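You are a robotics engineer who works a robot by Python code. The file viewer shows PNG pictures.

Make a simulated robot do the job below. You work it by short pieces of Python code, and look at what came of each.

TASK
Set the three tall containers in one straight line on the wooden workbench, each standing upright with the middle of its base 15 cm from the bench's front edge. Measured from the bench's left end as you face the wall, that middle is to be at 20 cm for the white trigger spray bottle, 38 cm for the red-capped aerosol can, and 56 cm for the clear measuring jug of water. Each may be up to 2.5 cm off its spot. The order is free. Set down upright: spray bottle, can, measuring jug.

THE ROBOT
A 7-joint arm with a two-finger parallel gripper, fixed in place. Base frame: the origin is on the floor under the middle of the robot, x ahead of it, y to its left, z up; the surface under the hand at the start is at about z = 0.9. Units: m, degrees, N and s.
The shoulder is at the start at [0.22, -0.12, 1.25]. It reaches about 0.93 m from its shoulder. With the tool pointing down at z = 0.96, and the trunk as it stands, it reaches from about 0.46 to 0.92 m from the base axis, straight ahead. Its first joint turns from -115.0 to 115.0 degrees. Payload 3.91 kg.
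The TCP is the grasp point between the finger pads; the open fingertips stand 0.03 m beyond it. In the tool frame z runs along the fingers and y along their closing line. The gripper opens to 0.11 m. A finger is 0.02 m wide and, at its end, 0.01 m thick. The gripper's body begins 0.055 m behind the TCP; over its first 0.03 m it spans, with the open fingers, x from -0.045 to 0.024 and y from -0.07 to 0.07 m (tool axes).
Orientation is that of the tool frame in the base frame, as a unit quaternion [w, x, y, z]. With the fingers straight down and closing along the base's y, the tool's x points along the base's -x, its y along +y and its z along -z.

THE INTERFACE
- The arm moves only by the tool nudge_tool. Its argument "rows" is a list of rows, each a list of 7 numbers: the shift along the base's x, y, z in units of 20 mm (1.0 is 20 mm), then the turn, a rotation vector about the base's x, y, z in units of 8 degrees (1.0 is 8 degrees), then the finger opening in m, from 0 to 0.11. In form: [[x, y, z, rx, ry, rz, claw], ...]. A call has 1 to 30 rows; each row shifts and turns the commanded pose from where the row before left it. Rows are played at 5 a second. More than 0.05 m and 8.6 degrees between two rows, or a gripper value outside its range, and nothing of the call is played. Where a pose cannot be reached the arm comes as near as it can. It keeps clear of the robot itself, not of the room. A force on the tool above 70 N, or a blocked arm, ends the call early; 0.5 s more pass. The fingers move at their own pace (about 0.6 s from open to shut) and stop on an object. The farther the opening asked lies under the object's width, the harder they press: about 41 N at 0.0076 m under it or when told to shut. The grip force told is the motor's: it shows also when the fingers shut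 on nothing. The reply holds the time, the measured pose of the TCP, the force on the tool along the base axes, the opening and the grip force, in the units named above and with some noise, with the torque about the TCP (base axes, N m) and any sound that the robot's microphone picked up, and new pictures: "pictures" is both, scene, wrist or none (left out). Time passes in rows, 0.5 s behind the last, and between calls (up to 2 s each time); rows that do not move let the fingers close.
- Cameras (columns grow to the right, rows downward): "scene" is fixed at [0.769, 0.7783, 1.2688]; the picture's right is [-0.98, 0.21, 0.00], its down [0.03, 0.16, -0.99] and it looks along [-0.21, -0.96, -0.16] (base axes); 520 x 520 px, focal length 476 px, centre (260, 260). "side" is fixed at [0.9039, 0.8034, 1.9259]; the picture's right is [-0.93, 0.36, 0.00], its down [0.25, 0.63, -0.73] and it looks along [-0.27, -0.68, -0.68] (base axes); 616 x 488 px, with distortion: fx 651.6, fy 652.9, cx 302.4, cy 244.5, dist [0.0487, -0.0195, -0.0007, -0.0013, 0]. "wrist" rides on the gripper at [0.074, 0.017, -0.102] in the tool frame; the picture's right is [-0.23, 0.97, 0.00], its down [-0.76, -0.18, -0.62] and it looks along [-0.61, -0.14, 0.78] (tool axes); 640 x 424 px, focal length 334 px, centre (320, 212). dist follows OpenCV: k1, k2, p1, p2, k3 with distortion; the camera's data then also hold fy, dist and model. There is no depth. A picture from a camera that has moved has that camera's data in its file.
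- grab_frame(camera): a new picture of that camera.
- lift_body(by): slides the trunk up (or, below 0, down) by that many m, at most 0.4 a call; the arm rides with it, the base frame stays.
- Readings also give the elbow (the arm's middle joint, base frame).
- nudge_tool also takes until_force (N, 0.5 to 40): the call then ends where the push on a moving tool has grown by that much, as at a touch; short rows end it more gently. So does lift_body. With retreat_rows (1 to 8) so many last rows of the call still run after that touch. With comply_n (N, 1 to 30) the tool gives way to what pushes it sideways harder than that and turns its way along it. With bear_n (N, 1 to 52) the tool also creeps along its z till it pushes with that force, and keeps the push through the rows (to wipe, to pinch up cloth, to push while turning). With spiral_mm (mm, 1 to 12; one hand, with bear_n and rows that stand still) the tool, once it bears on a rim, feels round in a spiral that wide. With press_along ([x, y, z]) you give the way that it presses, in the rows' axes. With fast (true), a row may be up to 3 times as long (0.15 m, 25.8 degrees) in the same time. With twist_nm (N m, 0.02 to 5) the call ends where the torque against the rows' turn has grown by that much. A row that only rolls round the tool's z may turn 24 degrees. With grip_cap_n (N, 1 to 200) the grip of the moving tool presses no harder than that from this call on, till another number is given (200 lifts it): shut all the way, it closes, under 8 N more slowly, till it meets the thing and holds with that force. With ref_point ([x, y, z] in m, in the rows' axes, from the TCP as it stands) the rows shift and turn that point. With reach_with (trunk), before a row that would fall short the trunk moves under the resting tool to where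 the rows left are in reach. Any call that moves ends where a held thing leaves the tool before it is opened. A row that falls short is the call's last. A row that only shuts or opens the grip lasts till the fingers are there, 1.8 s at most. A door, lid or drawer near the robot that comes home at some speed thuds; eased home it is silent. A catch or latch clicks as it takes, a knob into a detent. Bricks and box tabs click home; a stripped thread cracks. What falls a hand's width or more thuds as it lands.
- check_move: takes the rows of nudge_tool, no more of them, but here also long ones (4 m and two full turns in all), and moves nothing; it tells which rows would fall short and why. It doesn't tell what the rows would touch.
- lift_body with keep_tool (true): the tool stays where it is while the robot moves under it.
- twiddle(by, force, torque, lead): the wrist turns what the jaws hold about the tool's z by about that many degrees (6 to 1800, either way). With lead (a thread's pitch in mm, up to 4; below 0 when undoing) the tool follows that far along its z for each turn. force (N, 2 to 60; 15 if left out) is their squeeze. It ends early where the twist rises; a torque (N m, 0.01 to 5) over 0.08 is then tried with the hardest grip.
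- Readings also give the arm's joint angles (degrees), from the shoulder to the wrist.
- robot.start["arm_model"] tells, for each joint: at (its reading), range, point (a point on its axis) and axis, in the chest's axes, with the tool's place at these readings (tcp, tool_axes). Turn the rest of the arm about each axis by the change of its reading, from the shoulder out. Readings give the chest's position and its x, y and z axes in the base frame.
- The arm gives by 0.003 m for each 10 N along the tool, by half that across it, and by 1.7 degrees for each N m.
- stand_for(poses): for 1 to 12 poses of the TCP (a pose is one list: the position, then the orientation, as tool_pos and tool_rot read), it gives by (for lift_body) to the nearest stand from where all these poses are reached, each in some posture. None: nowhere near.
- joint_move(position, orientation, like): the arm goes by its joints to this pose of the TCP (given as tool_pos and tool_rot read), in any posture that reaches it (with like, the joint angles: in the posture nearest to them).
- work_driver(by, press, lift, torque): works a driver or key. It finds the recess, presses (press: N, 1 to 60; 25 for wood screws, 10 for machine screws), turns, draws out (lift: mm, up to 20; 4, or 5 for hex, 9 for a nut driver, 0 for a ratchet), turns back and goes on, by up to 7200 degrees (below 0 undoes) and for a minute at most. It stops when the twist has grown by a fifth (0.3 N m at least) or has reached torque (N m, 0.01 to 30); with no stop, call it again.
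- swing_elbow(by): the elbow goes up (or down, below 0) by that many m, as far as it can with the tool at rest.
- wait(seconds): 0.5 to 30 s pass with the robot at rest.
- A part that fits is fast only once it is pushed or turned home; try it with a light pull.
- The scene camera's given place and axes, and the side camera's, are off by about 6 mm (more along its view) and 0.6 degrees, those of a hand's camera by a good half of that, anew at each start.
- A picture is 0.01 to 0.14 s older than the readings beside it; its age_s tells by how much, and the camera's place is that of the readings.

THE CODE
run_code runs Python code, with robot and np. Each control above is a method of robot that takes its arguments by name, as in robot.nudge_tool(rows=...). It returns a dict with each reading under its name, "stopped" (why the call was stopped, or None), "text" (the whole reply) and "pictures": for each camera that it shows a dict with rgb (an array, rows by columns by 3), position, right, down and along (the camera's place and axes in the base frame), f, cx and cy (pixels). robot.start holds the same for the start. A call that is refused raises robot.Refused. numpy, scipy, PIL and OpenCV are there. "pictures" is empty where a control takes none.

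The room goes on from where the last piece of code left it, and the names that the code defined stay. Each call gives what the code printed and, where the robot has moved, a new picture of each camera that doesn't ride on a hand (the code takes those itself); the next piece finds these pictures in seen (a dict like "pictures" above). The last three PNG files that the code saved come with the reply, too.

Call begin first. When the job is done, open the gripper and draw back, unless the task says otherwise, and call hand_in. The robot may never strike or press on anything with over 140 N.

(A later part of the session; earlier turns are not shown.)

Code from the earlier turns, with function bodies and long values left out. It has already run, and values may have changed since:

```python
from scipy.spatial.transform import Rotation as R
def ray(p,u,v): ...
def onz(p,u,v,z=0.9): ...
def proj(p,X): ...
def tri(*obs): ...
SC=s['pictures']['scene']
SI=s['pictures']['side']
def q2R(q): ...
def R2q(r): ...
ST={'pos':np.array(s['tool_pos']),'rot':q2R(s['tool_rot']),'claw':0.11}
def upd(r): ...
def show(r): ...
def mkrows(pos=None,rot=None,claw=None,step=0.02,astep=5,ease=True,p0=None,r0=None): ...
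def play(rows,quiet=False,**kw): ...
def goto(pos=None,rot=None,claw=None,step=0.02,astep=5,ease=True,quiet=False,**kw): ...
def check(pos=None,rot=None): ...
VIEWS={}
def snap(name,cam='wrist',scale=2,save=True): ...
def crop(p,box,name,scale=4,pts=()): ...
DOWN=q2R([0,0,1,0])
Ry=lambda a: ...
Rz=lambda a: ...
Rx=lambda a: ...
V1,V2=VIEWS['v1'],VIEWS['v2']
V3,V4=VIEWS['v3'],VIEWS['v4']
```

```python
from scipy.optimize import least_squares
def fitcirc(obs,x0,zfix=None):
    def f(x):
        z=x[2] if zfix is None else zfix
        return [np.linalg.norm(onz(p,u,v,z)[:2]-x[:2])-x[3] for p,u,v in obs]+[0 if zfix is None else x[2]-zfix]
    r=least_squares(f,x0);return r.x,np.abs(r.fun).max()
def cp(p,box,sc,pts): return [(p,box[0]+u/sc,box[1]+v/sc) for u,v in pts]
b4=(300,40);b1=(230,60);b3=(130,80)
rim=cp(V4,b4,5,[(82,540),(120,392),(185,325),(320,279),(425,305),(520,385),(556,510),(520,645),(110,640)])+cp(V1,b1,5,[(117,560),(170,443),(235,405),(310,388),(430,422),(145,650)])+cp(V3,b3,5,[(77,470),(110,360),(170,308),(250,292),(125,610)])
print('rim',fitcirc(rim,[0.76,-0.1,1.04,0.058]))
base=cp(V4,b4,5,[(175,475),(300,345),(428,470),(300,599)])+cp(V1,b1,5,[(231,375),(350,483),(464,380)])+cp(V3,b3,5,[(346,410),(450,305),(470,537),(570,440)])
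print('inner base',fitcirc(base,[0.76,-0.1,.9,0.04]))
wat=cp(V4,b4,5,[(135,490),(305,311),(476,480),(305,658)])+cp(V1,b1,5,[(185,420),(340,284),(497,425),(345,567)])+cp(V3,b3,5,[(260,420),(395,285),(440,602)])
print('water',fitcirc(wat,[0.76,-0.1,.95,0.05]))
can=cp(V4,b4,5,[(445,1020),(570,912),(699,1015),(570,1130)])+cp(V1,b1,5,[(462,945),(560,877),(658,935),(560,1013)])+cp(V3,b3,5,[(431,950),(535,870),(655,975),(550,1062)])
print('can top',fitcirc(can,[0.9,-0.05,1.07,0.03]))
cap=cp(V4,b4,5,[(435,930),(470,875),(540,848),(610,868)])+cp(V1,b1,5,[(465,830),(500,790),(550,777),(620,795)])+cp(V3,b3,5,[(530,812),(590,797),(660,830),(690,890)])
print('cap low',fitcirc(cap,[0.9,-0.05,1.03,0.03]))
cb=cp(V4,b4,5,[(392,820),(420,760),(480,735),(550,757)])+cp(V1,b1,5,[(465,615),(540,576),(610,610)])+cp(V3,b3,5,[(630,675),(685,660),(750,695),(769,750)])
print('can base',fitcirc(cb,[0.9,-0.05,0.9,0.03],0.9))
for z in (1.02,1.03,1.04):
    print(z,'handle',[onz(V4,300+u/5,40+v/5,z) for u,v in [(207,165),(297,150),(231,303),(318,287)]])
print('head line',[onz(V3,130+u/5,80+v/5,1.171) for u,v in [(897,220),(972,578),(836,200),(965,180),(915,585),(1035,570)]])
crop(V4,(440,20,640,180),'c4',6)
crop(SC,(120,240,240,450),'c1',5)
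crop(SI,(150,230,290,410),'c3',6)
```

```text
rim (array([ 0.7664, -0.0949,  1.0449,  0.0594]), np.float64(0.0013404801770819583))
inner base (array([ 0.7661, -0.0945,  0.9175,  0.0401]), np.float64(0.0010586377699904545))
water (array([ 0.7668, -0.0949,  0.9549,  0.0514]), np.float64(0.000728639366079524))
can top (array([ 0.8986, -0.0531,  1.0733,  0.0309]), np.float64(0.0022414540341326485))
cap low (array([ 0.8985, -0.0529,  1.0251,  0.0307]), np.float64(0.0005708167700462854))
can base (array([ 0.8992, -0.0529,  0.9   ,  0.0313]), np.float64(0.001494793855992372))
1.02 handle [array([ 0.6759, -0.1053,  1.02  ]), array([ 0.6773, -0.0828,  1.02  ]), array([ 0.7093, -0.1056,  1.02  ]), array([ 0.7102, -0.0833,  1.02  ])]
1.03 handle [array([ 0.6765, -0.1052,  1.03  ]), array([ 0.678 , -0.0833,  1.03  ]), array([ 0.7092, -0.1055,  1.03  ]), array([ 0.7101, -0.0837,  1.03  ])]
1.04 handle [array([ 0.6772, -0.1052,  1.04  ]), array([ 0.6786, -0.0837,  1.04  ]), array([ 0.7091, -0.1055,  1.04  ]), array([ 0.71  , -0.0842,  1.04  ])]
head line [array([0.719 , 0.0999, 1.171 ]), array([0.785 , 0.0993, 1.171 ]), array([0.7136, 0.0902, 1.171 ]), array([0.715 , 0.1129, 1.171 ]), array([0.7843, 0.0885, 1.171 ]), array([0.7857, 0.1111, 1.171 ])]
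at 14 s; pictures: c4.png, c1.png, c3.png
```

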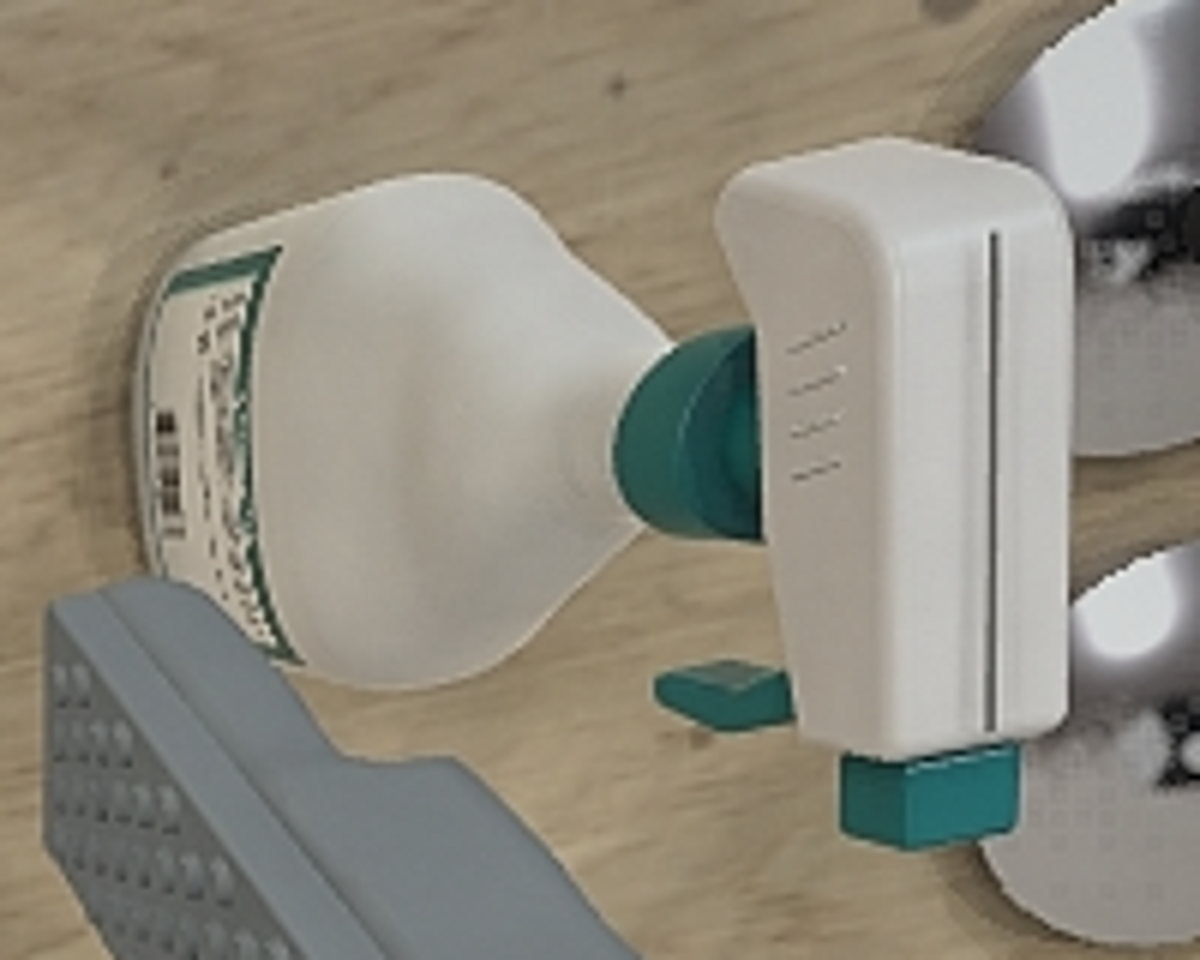

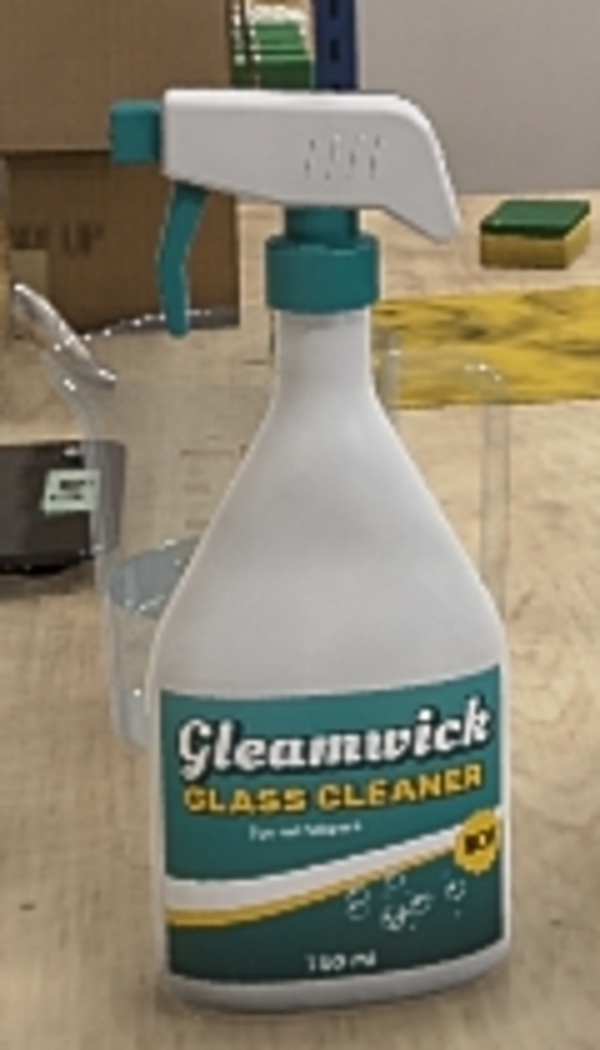

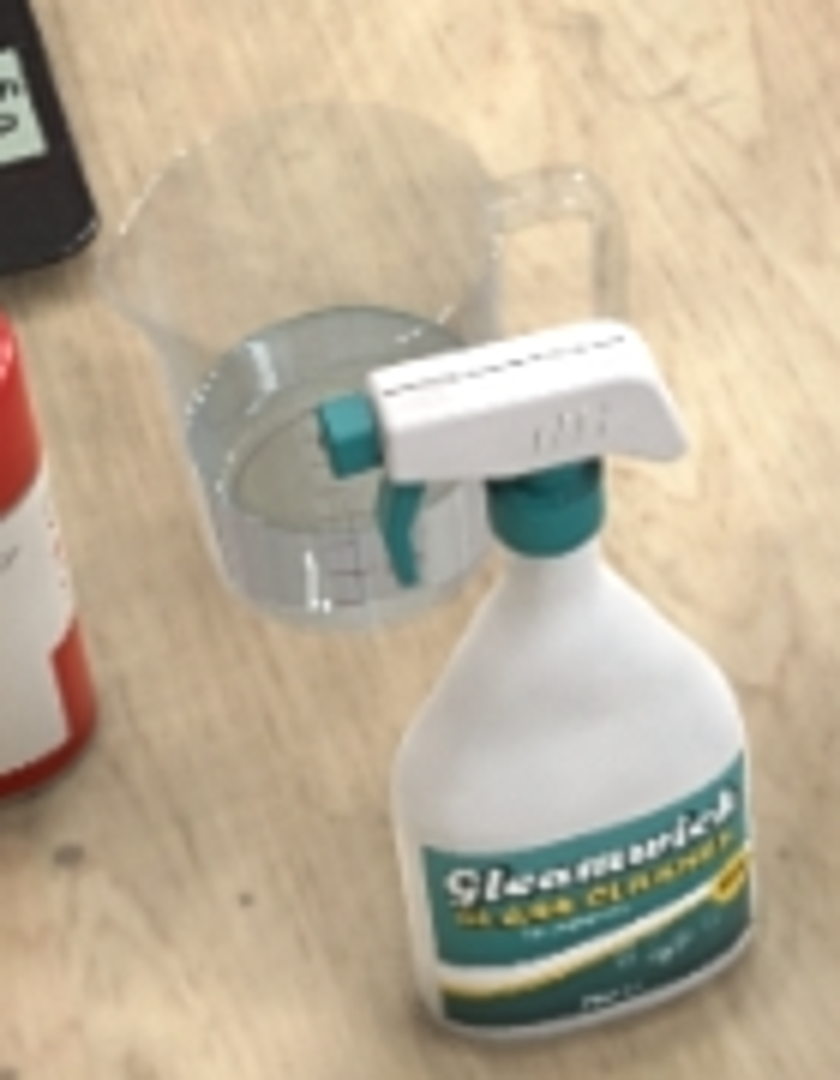

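```python
def ony(p,u,v,y):
    o,d=ray(p,u,v);return o+d*(y-o[1])/d[1]
col=cp(V4,(440,20),6,[(680,440),(700,375),(745,335),(690,500),(730,535)])+cp(V3,b3,5,[(990,250),(1020,290),(1027,325),(1010,370)])
print('collar',fitcirc(col,[0.74,0.1,1.125,0.016]))
print('seam',tri((V4,440+995/6,20+231/6),(V3,130+897/5,80+220/5)),tri((V4,440+990/6,20+731/6),(V3,130+972/5,80+578/5)))
for n,(u,v) in dict(headtop=(320,92),headlow=(320,207),collartop=(322,243),collarlow=(322,305),neckL=(278,350),neckR=(370,350),bodyL=(150,680),bodyR=(508,660),baseL=(165,985),baseR=(508,950),trig=(178,335),nozzle=(110,130)).items():
    print(n,ony(SC,120+u/5,240+v/5,0.0995))
goto([0.742,0.0995,1.30],DOWN,claw=0.07,step=0.03)
snap('b1')
```

```text
collar (array([0.7436, 0.0994, 1.1282, 0.0168]), np.float64(0.0009915896334607155))
seam (array([0.7198, 0.0996, 1.1683]), [0.0006, 0.0006]) (array([0.7852, 0.0994, 1.1718]), [0.0005, 0.0005])
headtop [0.7326 0.0995 1.1596]
headlow [0.7334 0.0995 1.1261]
collartop [0.7331 0.0995 1.1155]
collarlow [0.7336 0.0995 1.0971]
neckL [0.7466 0.0995 1.0844]
neckR [0.7201 0.0995 1.0828]
bodyL [0.7863 0.0995 0.9869]
bodyR [0.6808 0.0995 0.9837]
baseL [0.7855 0.0995 0.8902]
baseR [0.6821 0.0995 0.8893]
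trig [0.7747 0.0995 1.0904]
nozzle [0.7912 0.0995 1.1508]
t 16.7 pos [0.7428, 0.1007, 1.2994] rot [0.0, 0.0, 1.0, 0.0] F [-0.1, -0.4, -0.2] T [-0.04, -0.02, 0.02] gap 0.0699 grip 0.0 stop None
  joints [-16.1, 39.4, 10.5, 86.9, -8.3, 54.5, 29.1] elbow [0.4758, -0.037, 1.6706] trunk [-0.975, 0.015]
   joints allow a turn about the tool's z of [190.0, -230.0]
at 17 s; pictures: scene, side, b1.png
```

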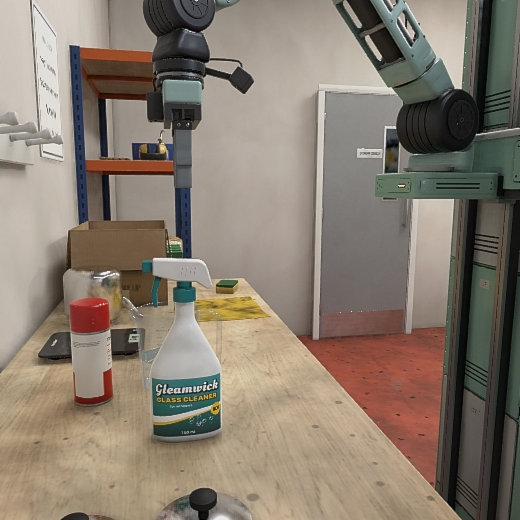

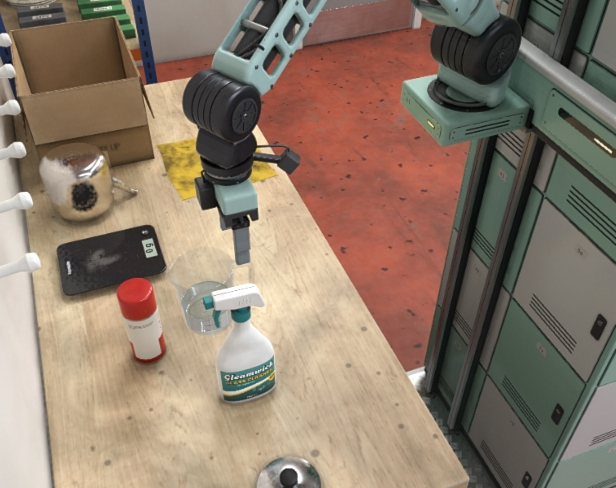

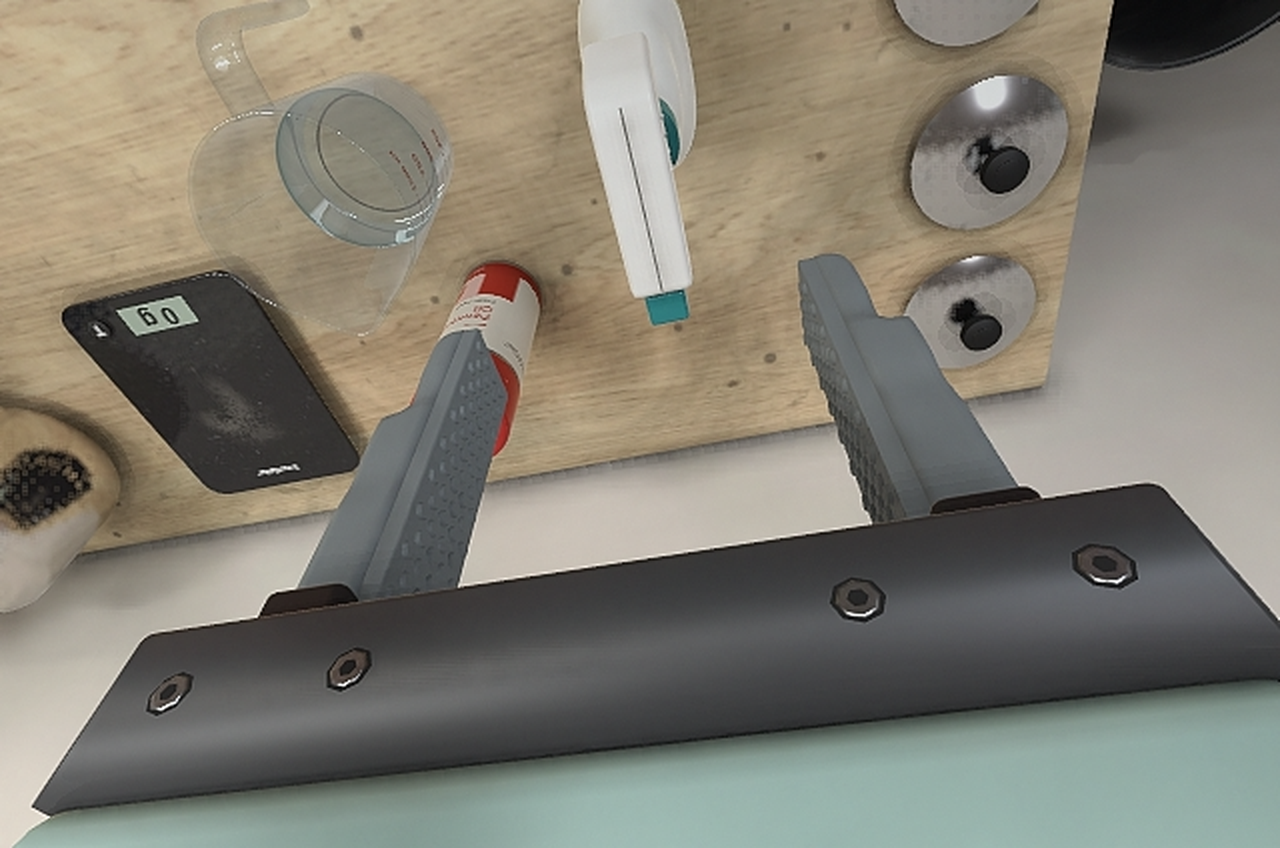

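```python
B1=VIEWS['b1']
print('seam',tri((V4,440+995/6,20+231/6),(V3,130+897/5,80+220/5),(B1,621/2,108/2)),tri((V4,440+990/6,20+731/6),(V3,130+972/5,80+578/5),(B1,663/2,291/2)))
for sx in (-1,1):
    for sy in (-1,1):
        print(sx,sy,2*proj(B1,ST['pos']+ST['rot'].apply([0.01*sx,0.035*sy,0.03])))
goto([0.7435,0.0995,1.215],DOWN,step=0.02)
goto([0.7435,0.0995,1.162],DOWN,step=0.01,until_force=5)
snap('b2')
crop(snap('sc','scene',save=False),(120,170,260,450),'c1',4)
```

```text
seam (array([0.7197, 0.0997, 1.1681]), [0.0007, 0.0005, 0.0002]) (array([0.7851, 0.0995, 1.1712]), [0.0007, 0.0003, 0.0005])
-1 -1 [507.9534 394.5102]
-1 1 [800.9761 337.5926]
1 -1 [476.7017 323.7196]
1 1 [793.1406 256.6922]
t 18.8 pos [0.7443, 0.0995, 1.2148] rot [0.0, 0.0, 1.0, 0.0] F [0.1, 0.3, -0.3] T [-0.01, -0.03, -0.02] gap 0.0699 grip 0.0 stop None
  joints [-17.0, 46.7, 9.0, 89.0, -9.4, 44.9, 29.8] elbow [0.5087, -0.0271, 1.6328] trunk [-0.975, 0.015]
   joints allow a turn about the tool's z of [190.0, -240.0]
t 21.7 pos [0.7434, 0.1003, 1.1616] rot [0.0, 0.0, 1.0, 0.0] F [-0.3, -0.7, -0.2] T [-0.01, -0.01, -0.02] gap 0.0699 grip 0.1 stop None
  joints [-17.7, 52.0, 8.0, 89.2, -10.0, 39.5, 30.3] elbow [0.5259, -0.0165, 1.6038] trunk [-0.975, 0.015]
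   joints allow a turn about the tool's z of [190.0, -240.0]
at 22 s; pictures: scene, side, b2.png, c1.png
```

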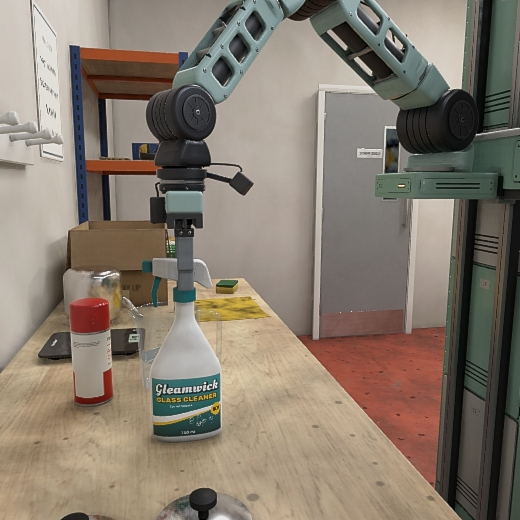

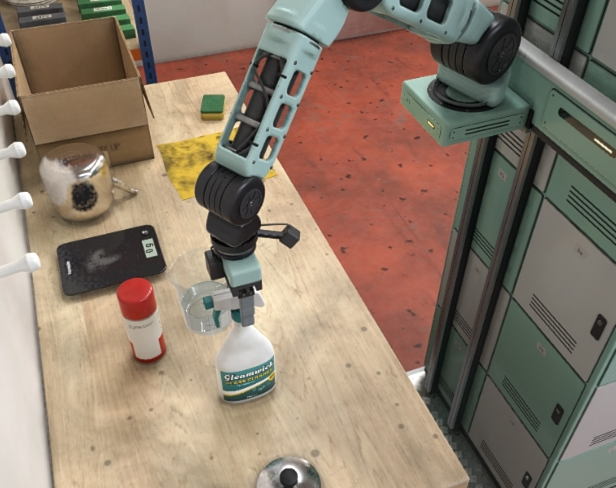

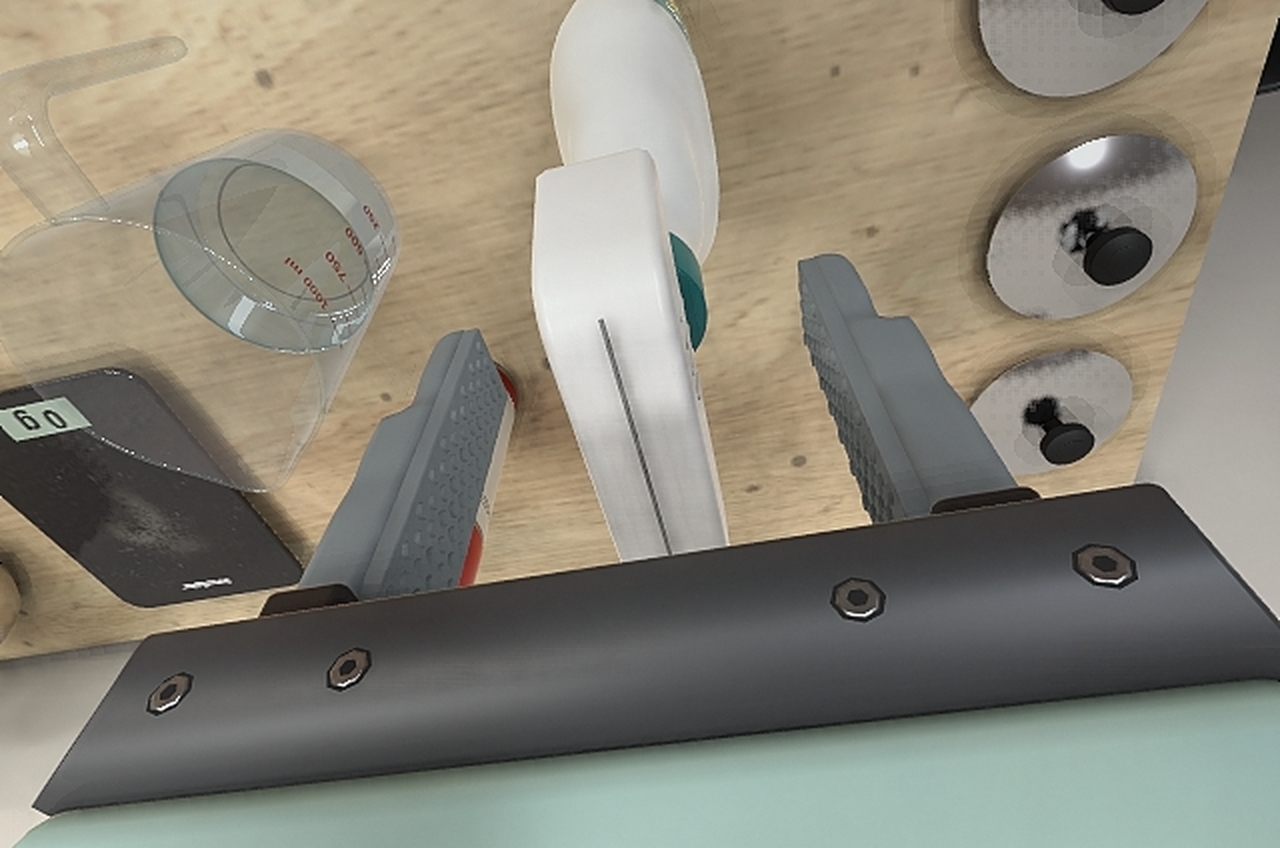

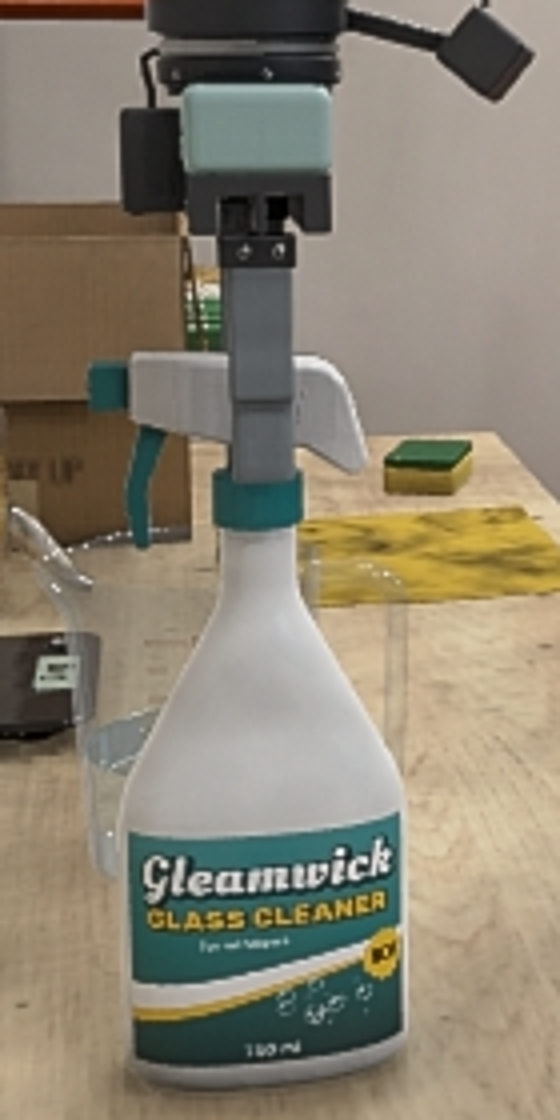

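```python
def grip(vals,**kw):
    return play([[0,0,0,0,0,0,float(v)] for v in vals],**kw)
def wait(t=1):
    r=robot.wait(seconds=t);upd(r);show(r);return r
goto([0.7435,0.0996,1.163],DOWN,quiet=True)
grip([0.055,0.042,0.034,0.029,0.025,0.021,0.015,0.005,0,0,0])
GB=ST['pos'].copy()
snap('b3')
```

```text
t 25.5 pos [0.7427, 0.0991, 1.1635] rot [-0.001, 0.0, 1.0, 0.0] F [0.7, 0.0, -0.5] T [0.02, -0.09, -0.02] gap 0.0236 grip 40.8 stop None
  joints [-17.5, 51.8, 8.0, 89.1, -9.9, 39.7, 30.1] elbow [0.5267, -0.019, 1.6057] trunk [-0.975, 0.015]
   mean force [0.18, -0.15, 0.02]
   joints allow a turn about the tool's z of [190.0, -240.0]
at 26 s; pictures: scene, side, b3.png
```

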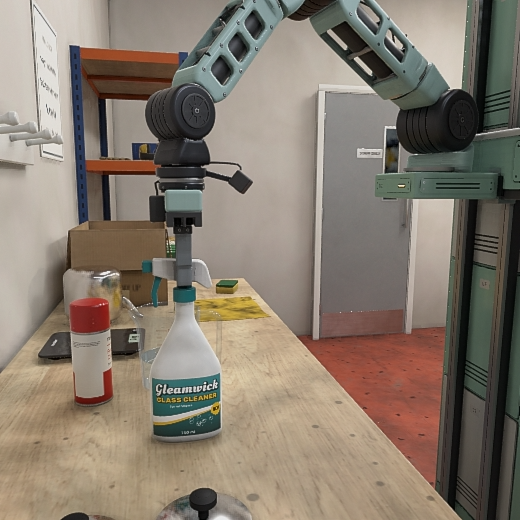

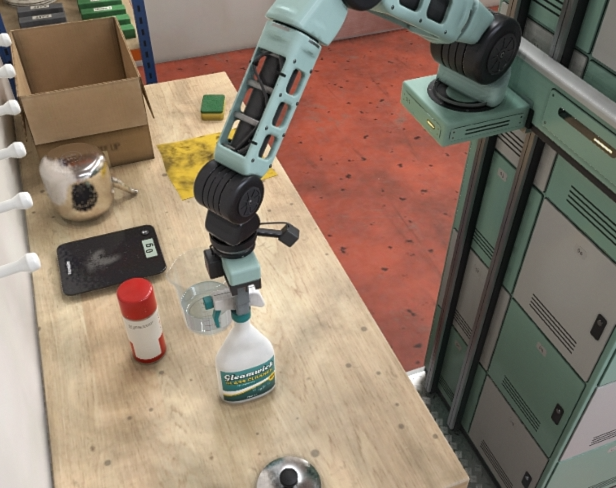

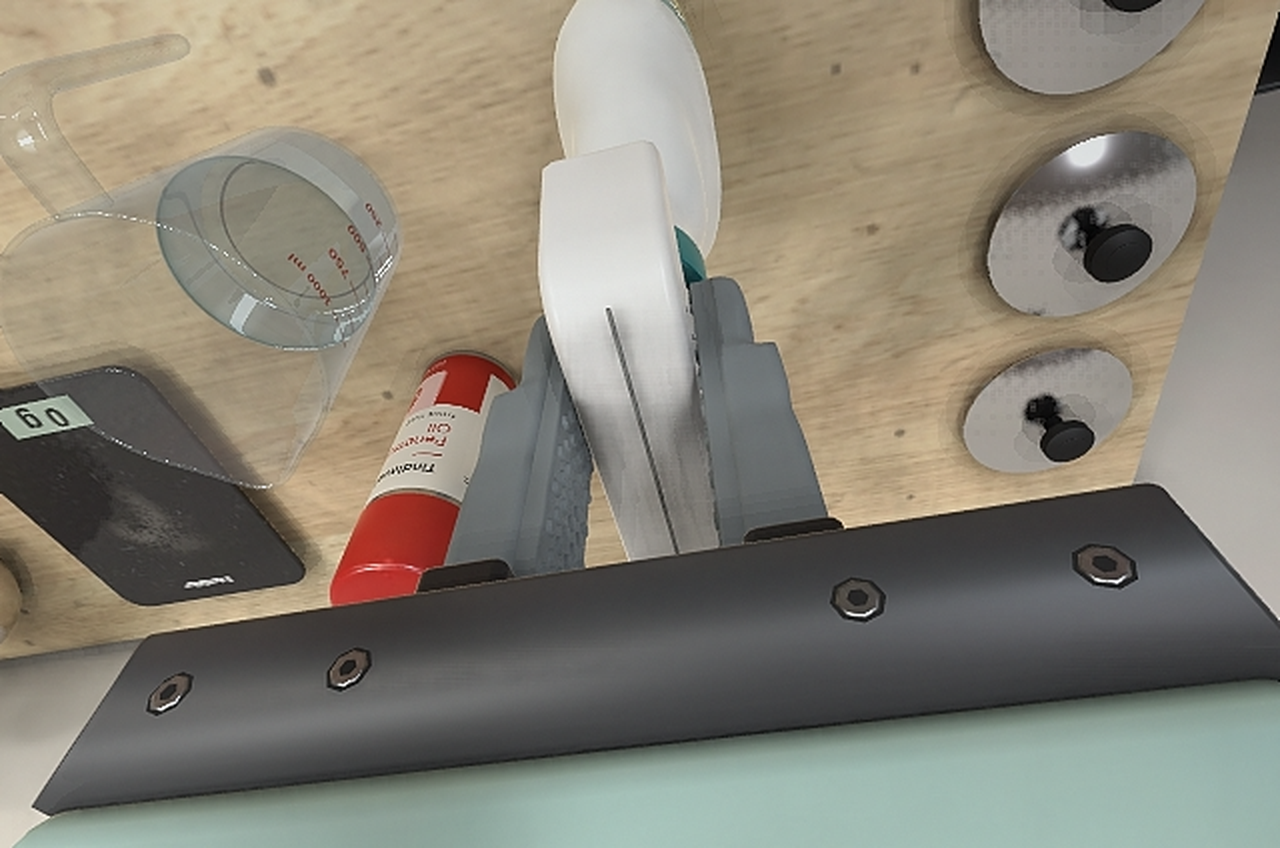

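```python
goto(GB+[0,0,0.03],DOWN,step=0.006)
wait(1)
snap('b4')
```

```text
t 27.7 pos [0.7432, 0.0986, 1.1933] rot [0.0, 0.0, 1.0, -0.001] F [0.3, -0.1, -8.4] T [0.02, 0.02, 0.01] gap 0.0236 grip 41.0 stop None
  joints [-17.3, 48.5, 8.3, 89.7, -9.5, 42.3, 29.9] elbow [0.5115, -0.0201, 1.6241] trunk [-0.975, 0.015]
   joints allow a turn about the tool's z of [190.0, -240.0]
t 28.7 pos [0.7432, 0.0986, 1.1932] rot [0.0, 0.0, 1.0, -0.001] F [0.0, -0.1, -8.0] T [0.02, 0.02, 0.02] gap 0.0236 grip 41.2 stop None
  joints [-17.4, 48.5, 8.3, 89.7, -9.5, 42.3, 29.9] elbow [0.5115, -0.0201, 1.6241] trunk [-0.975, 0.015]
   mean force [-0.08, -0.12, -7.34]
at 29 s; pictures: scene, side, b4.png
```

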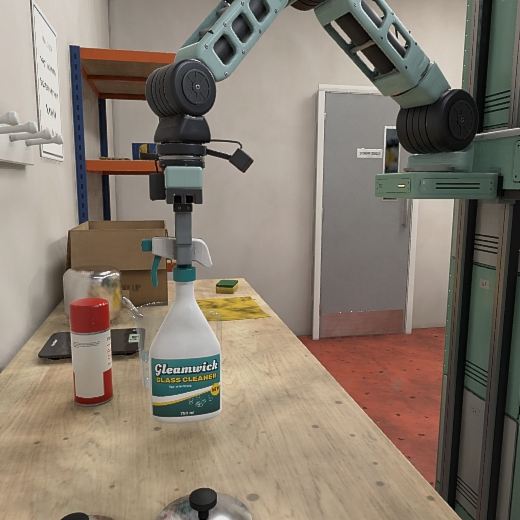

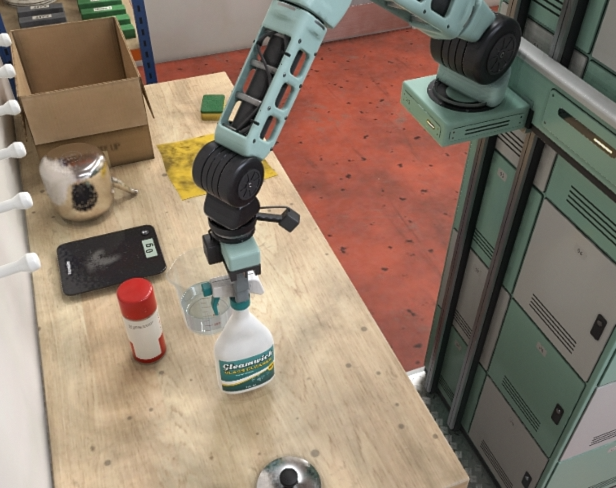

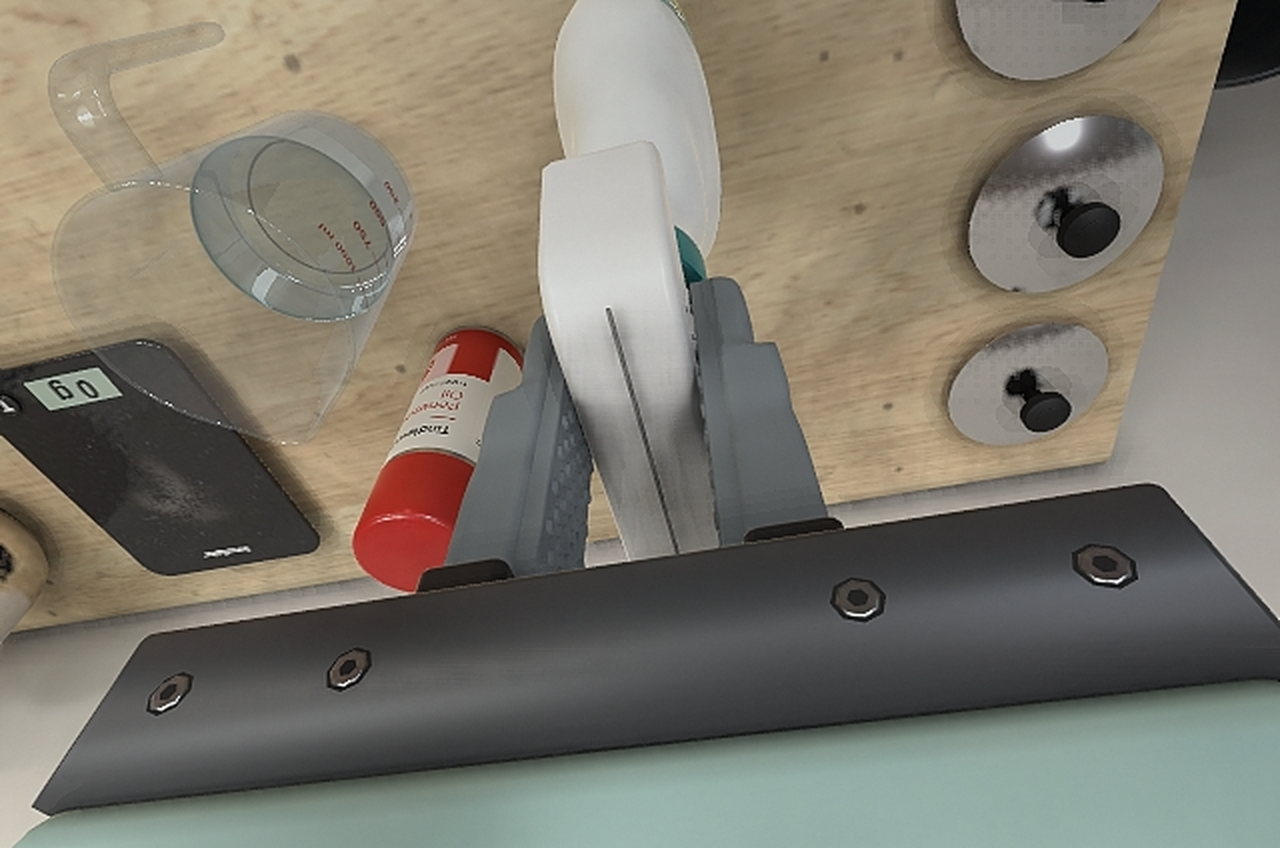

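```python
goto([0.5995,0.20,GB[2]+0.03],DOWN,step=0.012)
goto([0.5995,0.20,GB[2]+0.008],DOWN,step=0.006)
r=goto([0.5995,0.20,GB[2]-0.005],DOWN,step=0.0012,ease=False,until_force=5)
wait(1)
snap('b5')
```

```text
t 32.6 pos [0.5991, 0.2008, 1.1943] rot [0.0, 0.0, 1.0, -0.001] F [0.8, 0.1, -8.2] T [0.04, 0.02, 0.01] gap 0.0236 grip 40.6 stop None
  joints [-34.5, 41.4, 7.9, 105.9, -9.9, 33.3, 48.7] elbow [0.4489, 0.0419, 1.6594] trunk [-0.975, 0.015]
   joints allow a turn about the tool's z of [180.0, -260.0]
t 34.4 pos [0.5998, 0.2016, 1.1714] rot [0.0, 0.0, 1.0, -0.001] F [-0.2, -0.6, -7.3] T [0.0, -0.02, 0.0] gap 0.0236 grip 41.3 stop None
  joints [-35.0, 44.1, 7.2, 105.7, -10.3, 30.7, 49.0] elbow [0.4582, 0.0529, 1.6498] trunk [-0.975, 0.015]
   joints allow a turn about the tool's z of [180.0, -260.0]
t 36.9 pos [0.6, 0.2014, 1.1636] rot [0.0, 0.0, 1.0, -0.001] F [0.1, 0.3, -6.8] T [0.01, 0.08, -0.04] gap 0.0236 grip 41.6 stop stopped in row 10: the force on the tool changed by as much as was asked; the commanded pose now lies on the row's line, as far along as the tool got
  joints [-35.0, 45.0, 7.1, 105.6, -10.3, 30.1, 48.9] elbow [0.4591, 0.0545, 1.6462] trunk [-0.976, 0.014]
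   joints allow a turn about the tool's z of [180.0, -260.0]
   stopped in row 10 the force on the tool changed by as much as was asked; the commanded pose now lies on the row's line, as far along as the tool got
t 37.9 pos [0.6001, 0.2015, 1.1636] rot [0.0, 0.0, 1.0, -0.001] F [-0.1, 0.4, -6.7] T [-0.08, 0.07, 0.03] gap 0.0236 grip 41.2 stop None
  joints [-35.0, 45.1, 7.1, 105.6, -10.3, 30.1, 48.9] elbow [0.4591, 0.0545, 1.6462] trunk [-0.976, 0.014]
   mean force [-0.33, -0.06, -6.79]
at 38 s; pictures: scene, side, b5.png
```

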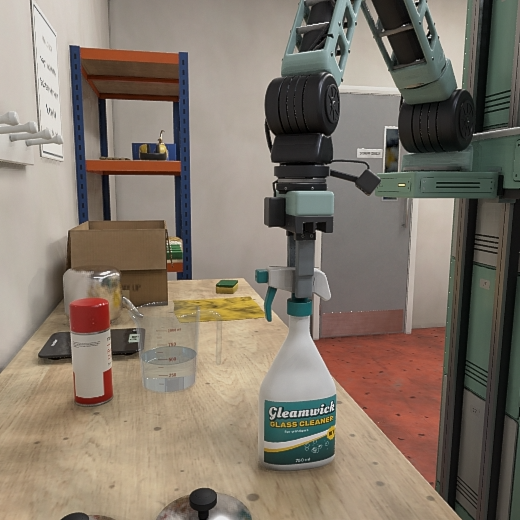

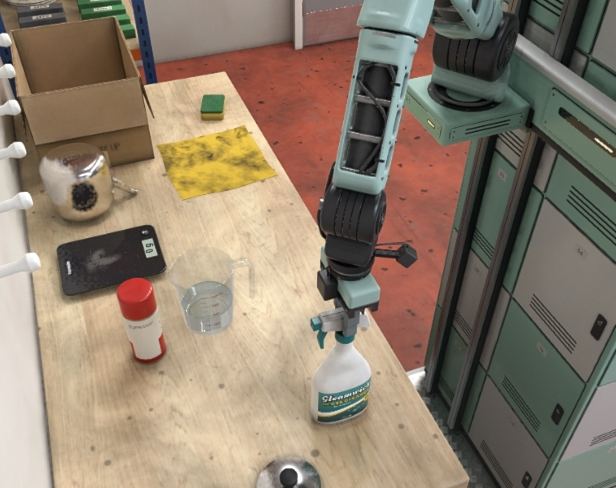

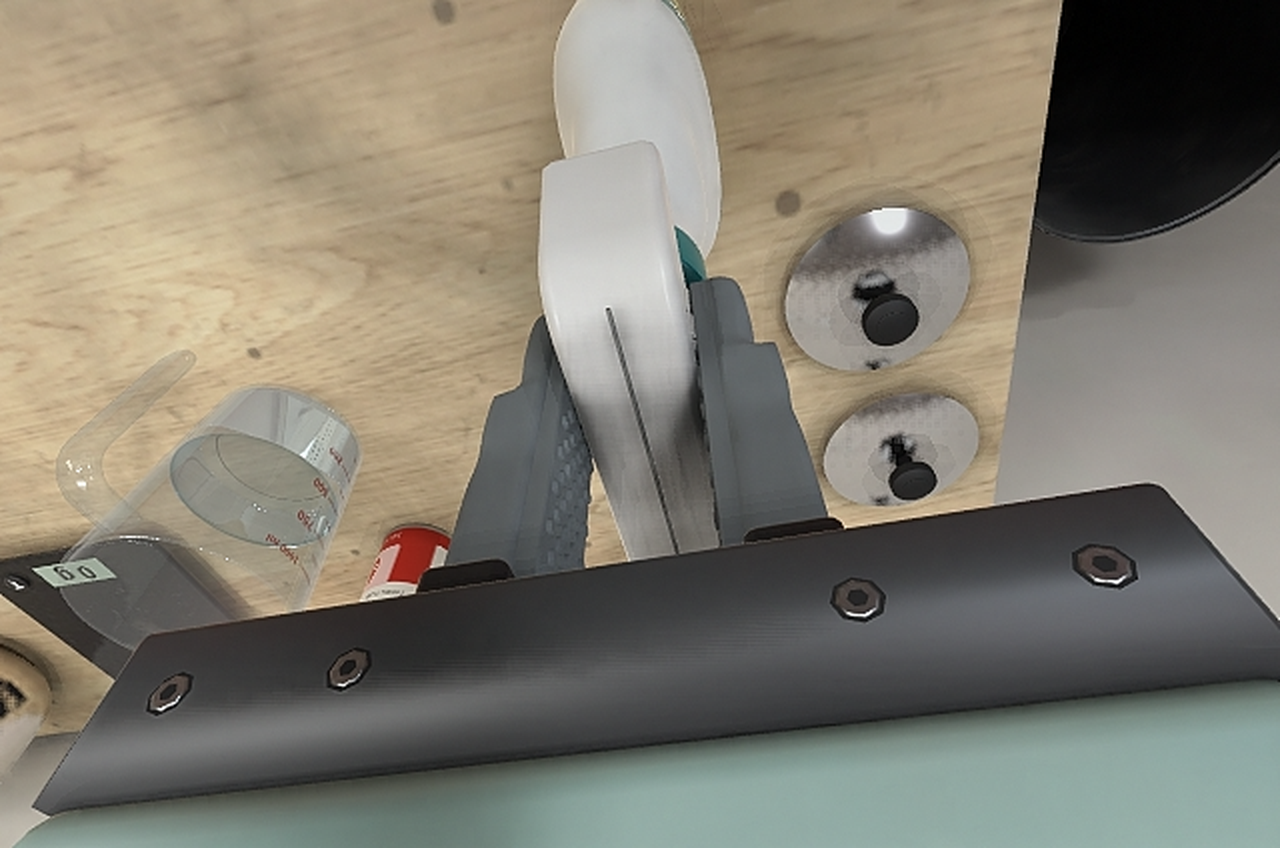

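```python
def settle(maxn=6,dz=0.0007,th=-1.5):
    for i in range(maxn):
        c=ST['claw']
        r=play([[0,0,-dz/0.02,0,0,0,c],[0,0,0,0,0,0,c],[0,0,0,0,0,0,c],[0,0,0,0,0,0,c]],quiet=True)
        r=robot.wait(seconds=0.5);upd(r)
        print(r['tool_pos'],r['mean force'],r['torque'])
        if r['mean force'][2]>th: return True
    return False
print(settle())
```

```text
[0.6001, 0.2015, 1.1636] [-0.03, -0.71, -6.65] [-0.07, 0.06, 0.03]
[0.6002, 0.2015, 1.1636] [0.42, -0.63, -3.52] [-0.07, 0.08, 0.0]
[0.6001, 0.2015, 1.1636] [-0.19, -0.57, -3.86] [-0.09, 0.07, 0.03]
[0.6006, 0.2003, 1.1635] [0.8, -0.15, -0.62] [0.06, 0.07, 0.02]
True
at 43 s; pictures: scene, side
```

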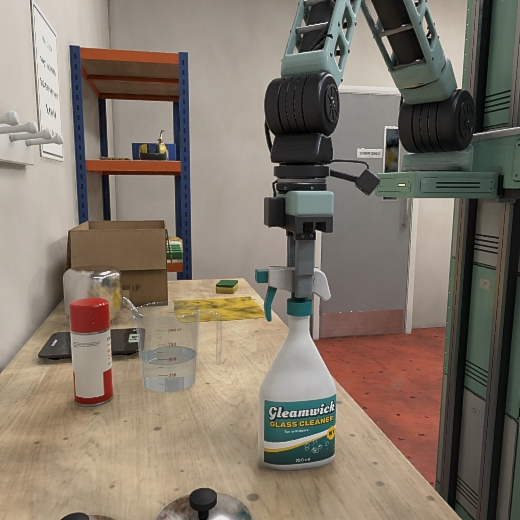

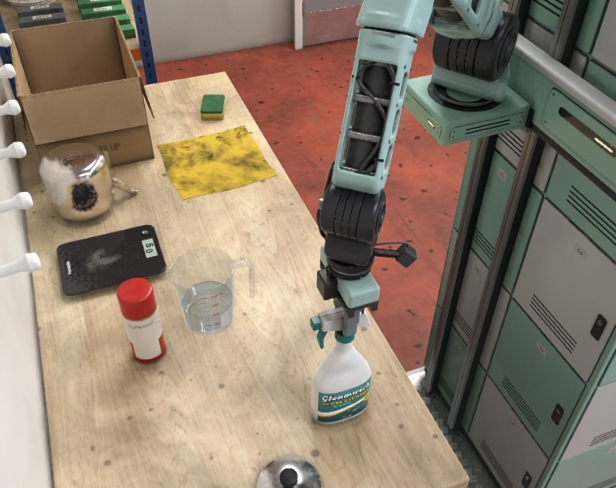

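```python
grip([0.015,0.021,0.026,0.032,0.045,0.06,0.07,0.07])
goto([0.60,0.20,1.27],DOWN,step=0.015)
snap('b6')
goto([0.66,-0.094,1.27],DOWN,step=0.03)
goto([0.68,-0.094,1.14],DOWN,claw=0.07,step=0.02)
snap('j1')
crop(snap('sc','scene',save=False),(110,220,260,410),'c1',5)
```

```text
t 46.6 pos [0.6007, 0.2008, 1.1636] rot [-0.002, 0.0, 1.0, 0.0] F [-0.1, -0.8, 0.5] T [0.05, -0.02, -0.02] gap 0.0699 grip 0.0 stop None
  joints [-34.7, 45.1, 7.3, 105.5, -10.2, 30.2, 48.6] elbow [0.4627, 0.0511, 1.6456] trunk [-0.976, 0.014]
   mean force [0.19, 0.03, -1.67]
   joints allow a turn about the tool's z of [180.0, -260.0]
t 49.1 pos [0.5987, 0.1997, 1.2688] rot [0.003, 0.001, 1.0, 0.004] F [-0.5, -0.6, -0.4] T [-0.02, 0.0, 0.02] gap 0.0699 grip 0.2 stop None
  joints [-33.2, 33.2, 9.3, 105.4, -7.7, 41.4, 46.7] elbow [0.4179, 0.0164, 1.7003] trunk [-0.976, 0.014]
   joints allow a turn about the tool's z of [170.0, -260.0]
t 53.1 pos [0.659, -0.0932, 1.2694] rot [0.0, 0.0, 1.0, -0.003] F [0.6, 0.0, -0.2] T [0.01, 0.02, -0.01] gap 0.0699 grip 0.1 stop None
  joints [2.2, 27.1, 7.3, 116.5, -6.1, 36.7, 9.1] elbow [0.427, -0.1241, 1.7251] trunk [-0.976, 0.014]
   joints allow a turn about the tool's z of [220.0, -230.0]
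t 55.5 pos [0.6816, -0.0954, 1.1389] rot [-0.001, 0.0, 1.0, 0.002] F [-0.1, -0.5, 0.0] T [0.01, -0.04, 0.03] gap 0.0699 grip 0.0 stop None
  joints [0.5, 45.2, 4.6, 112.6, -8.0, 22.6, 10.2] elbow [0.5176, -0.119, 1.641] trunk [-0.976, 0.014]
   joints allow a turn about the tool's z of [220.0, -230.0]
at 56 s; pictures: scene, side, b6.png, j1.png, c1.png
```

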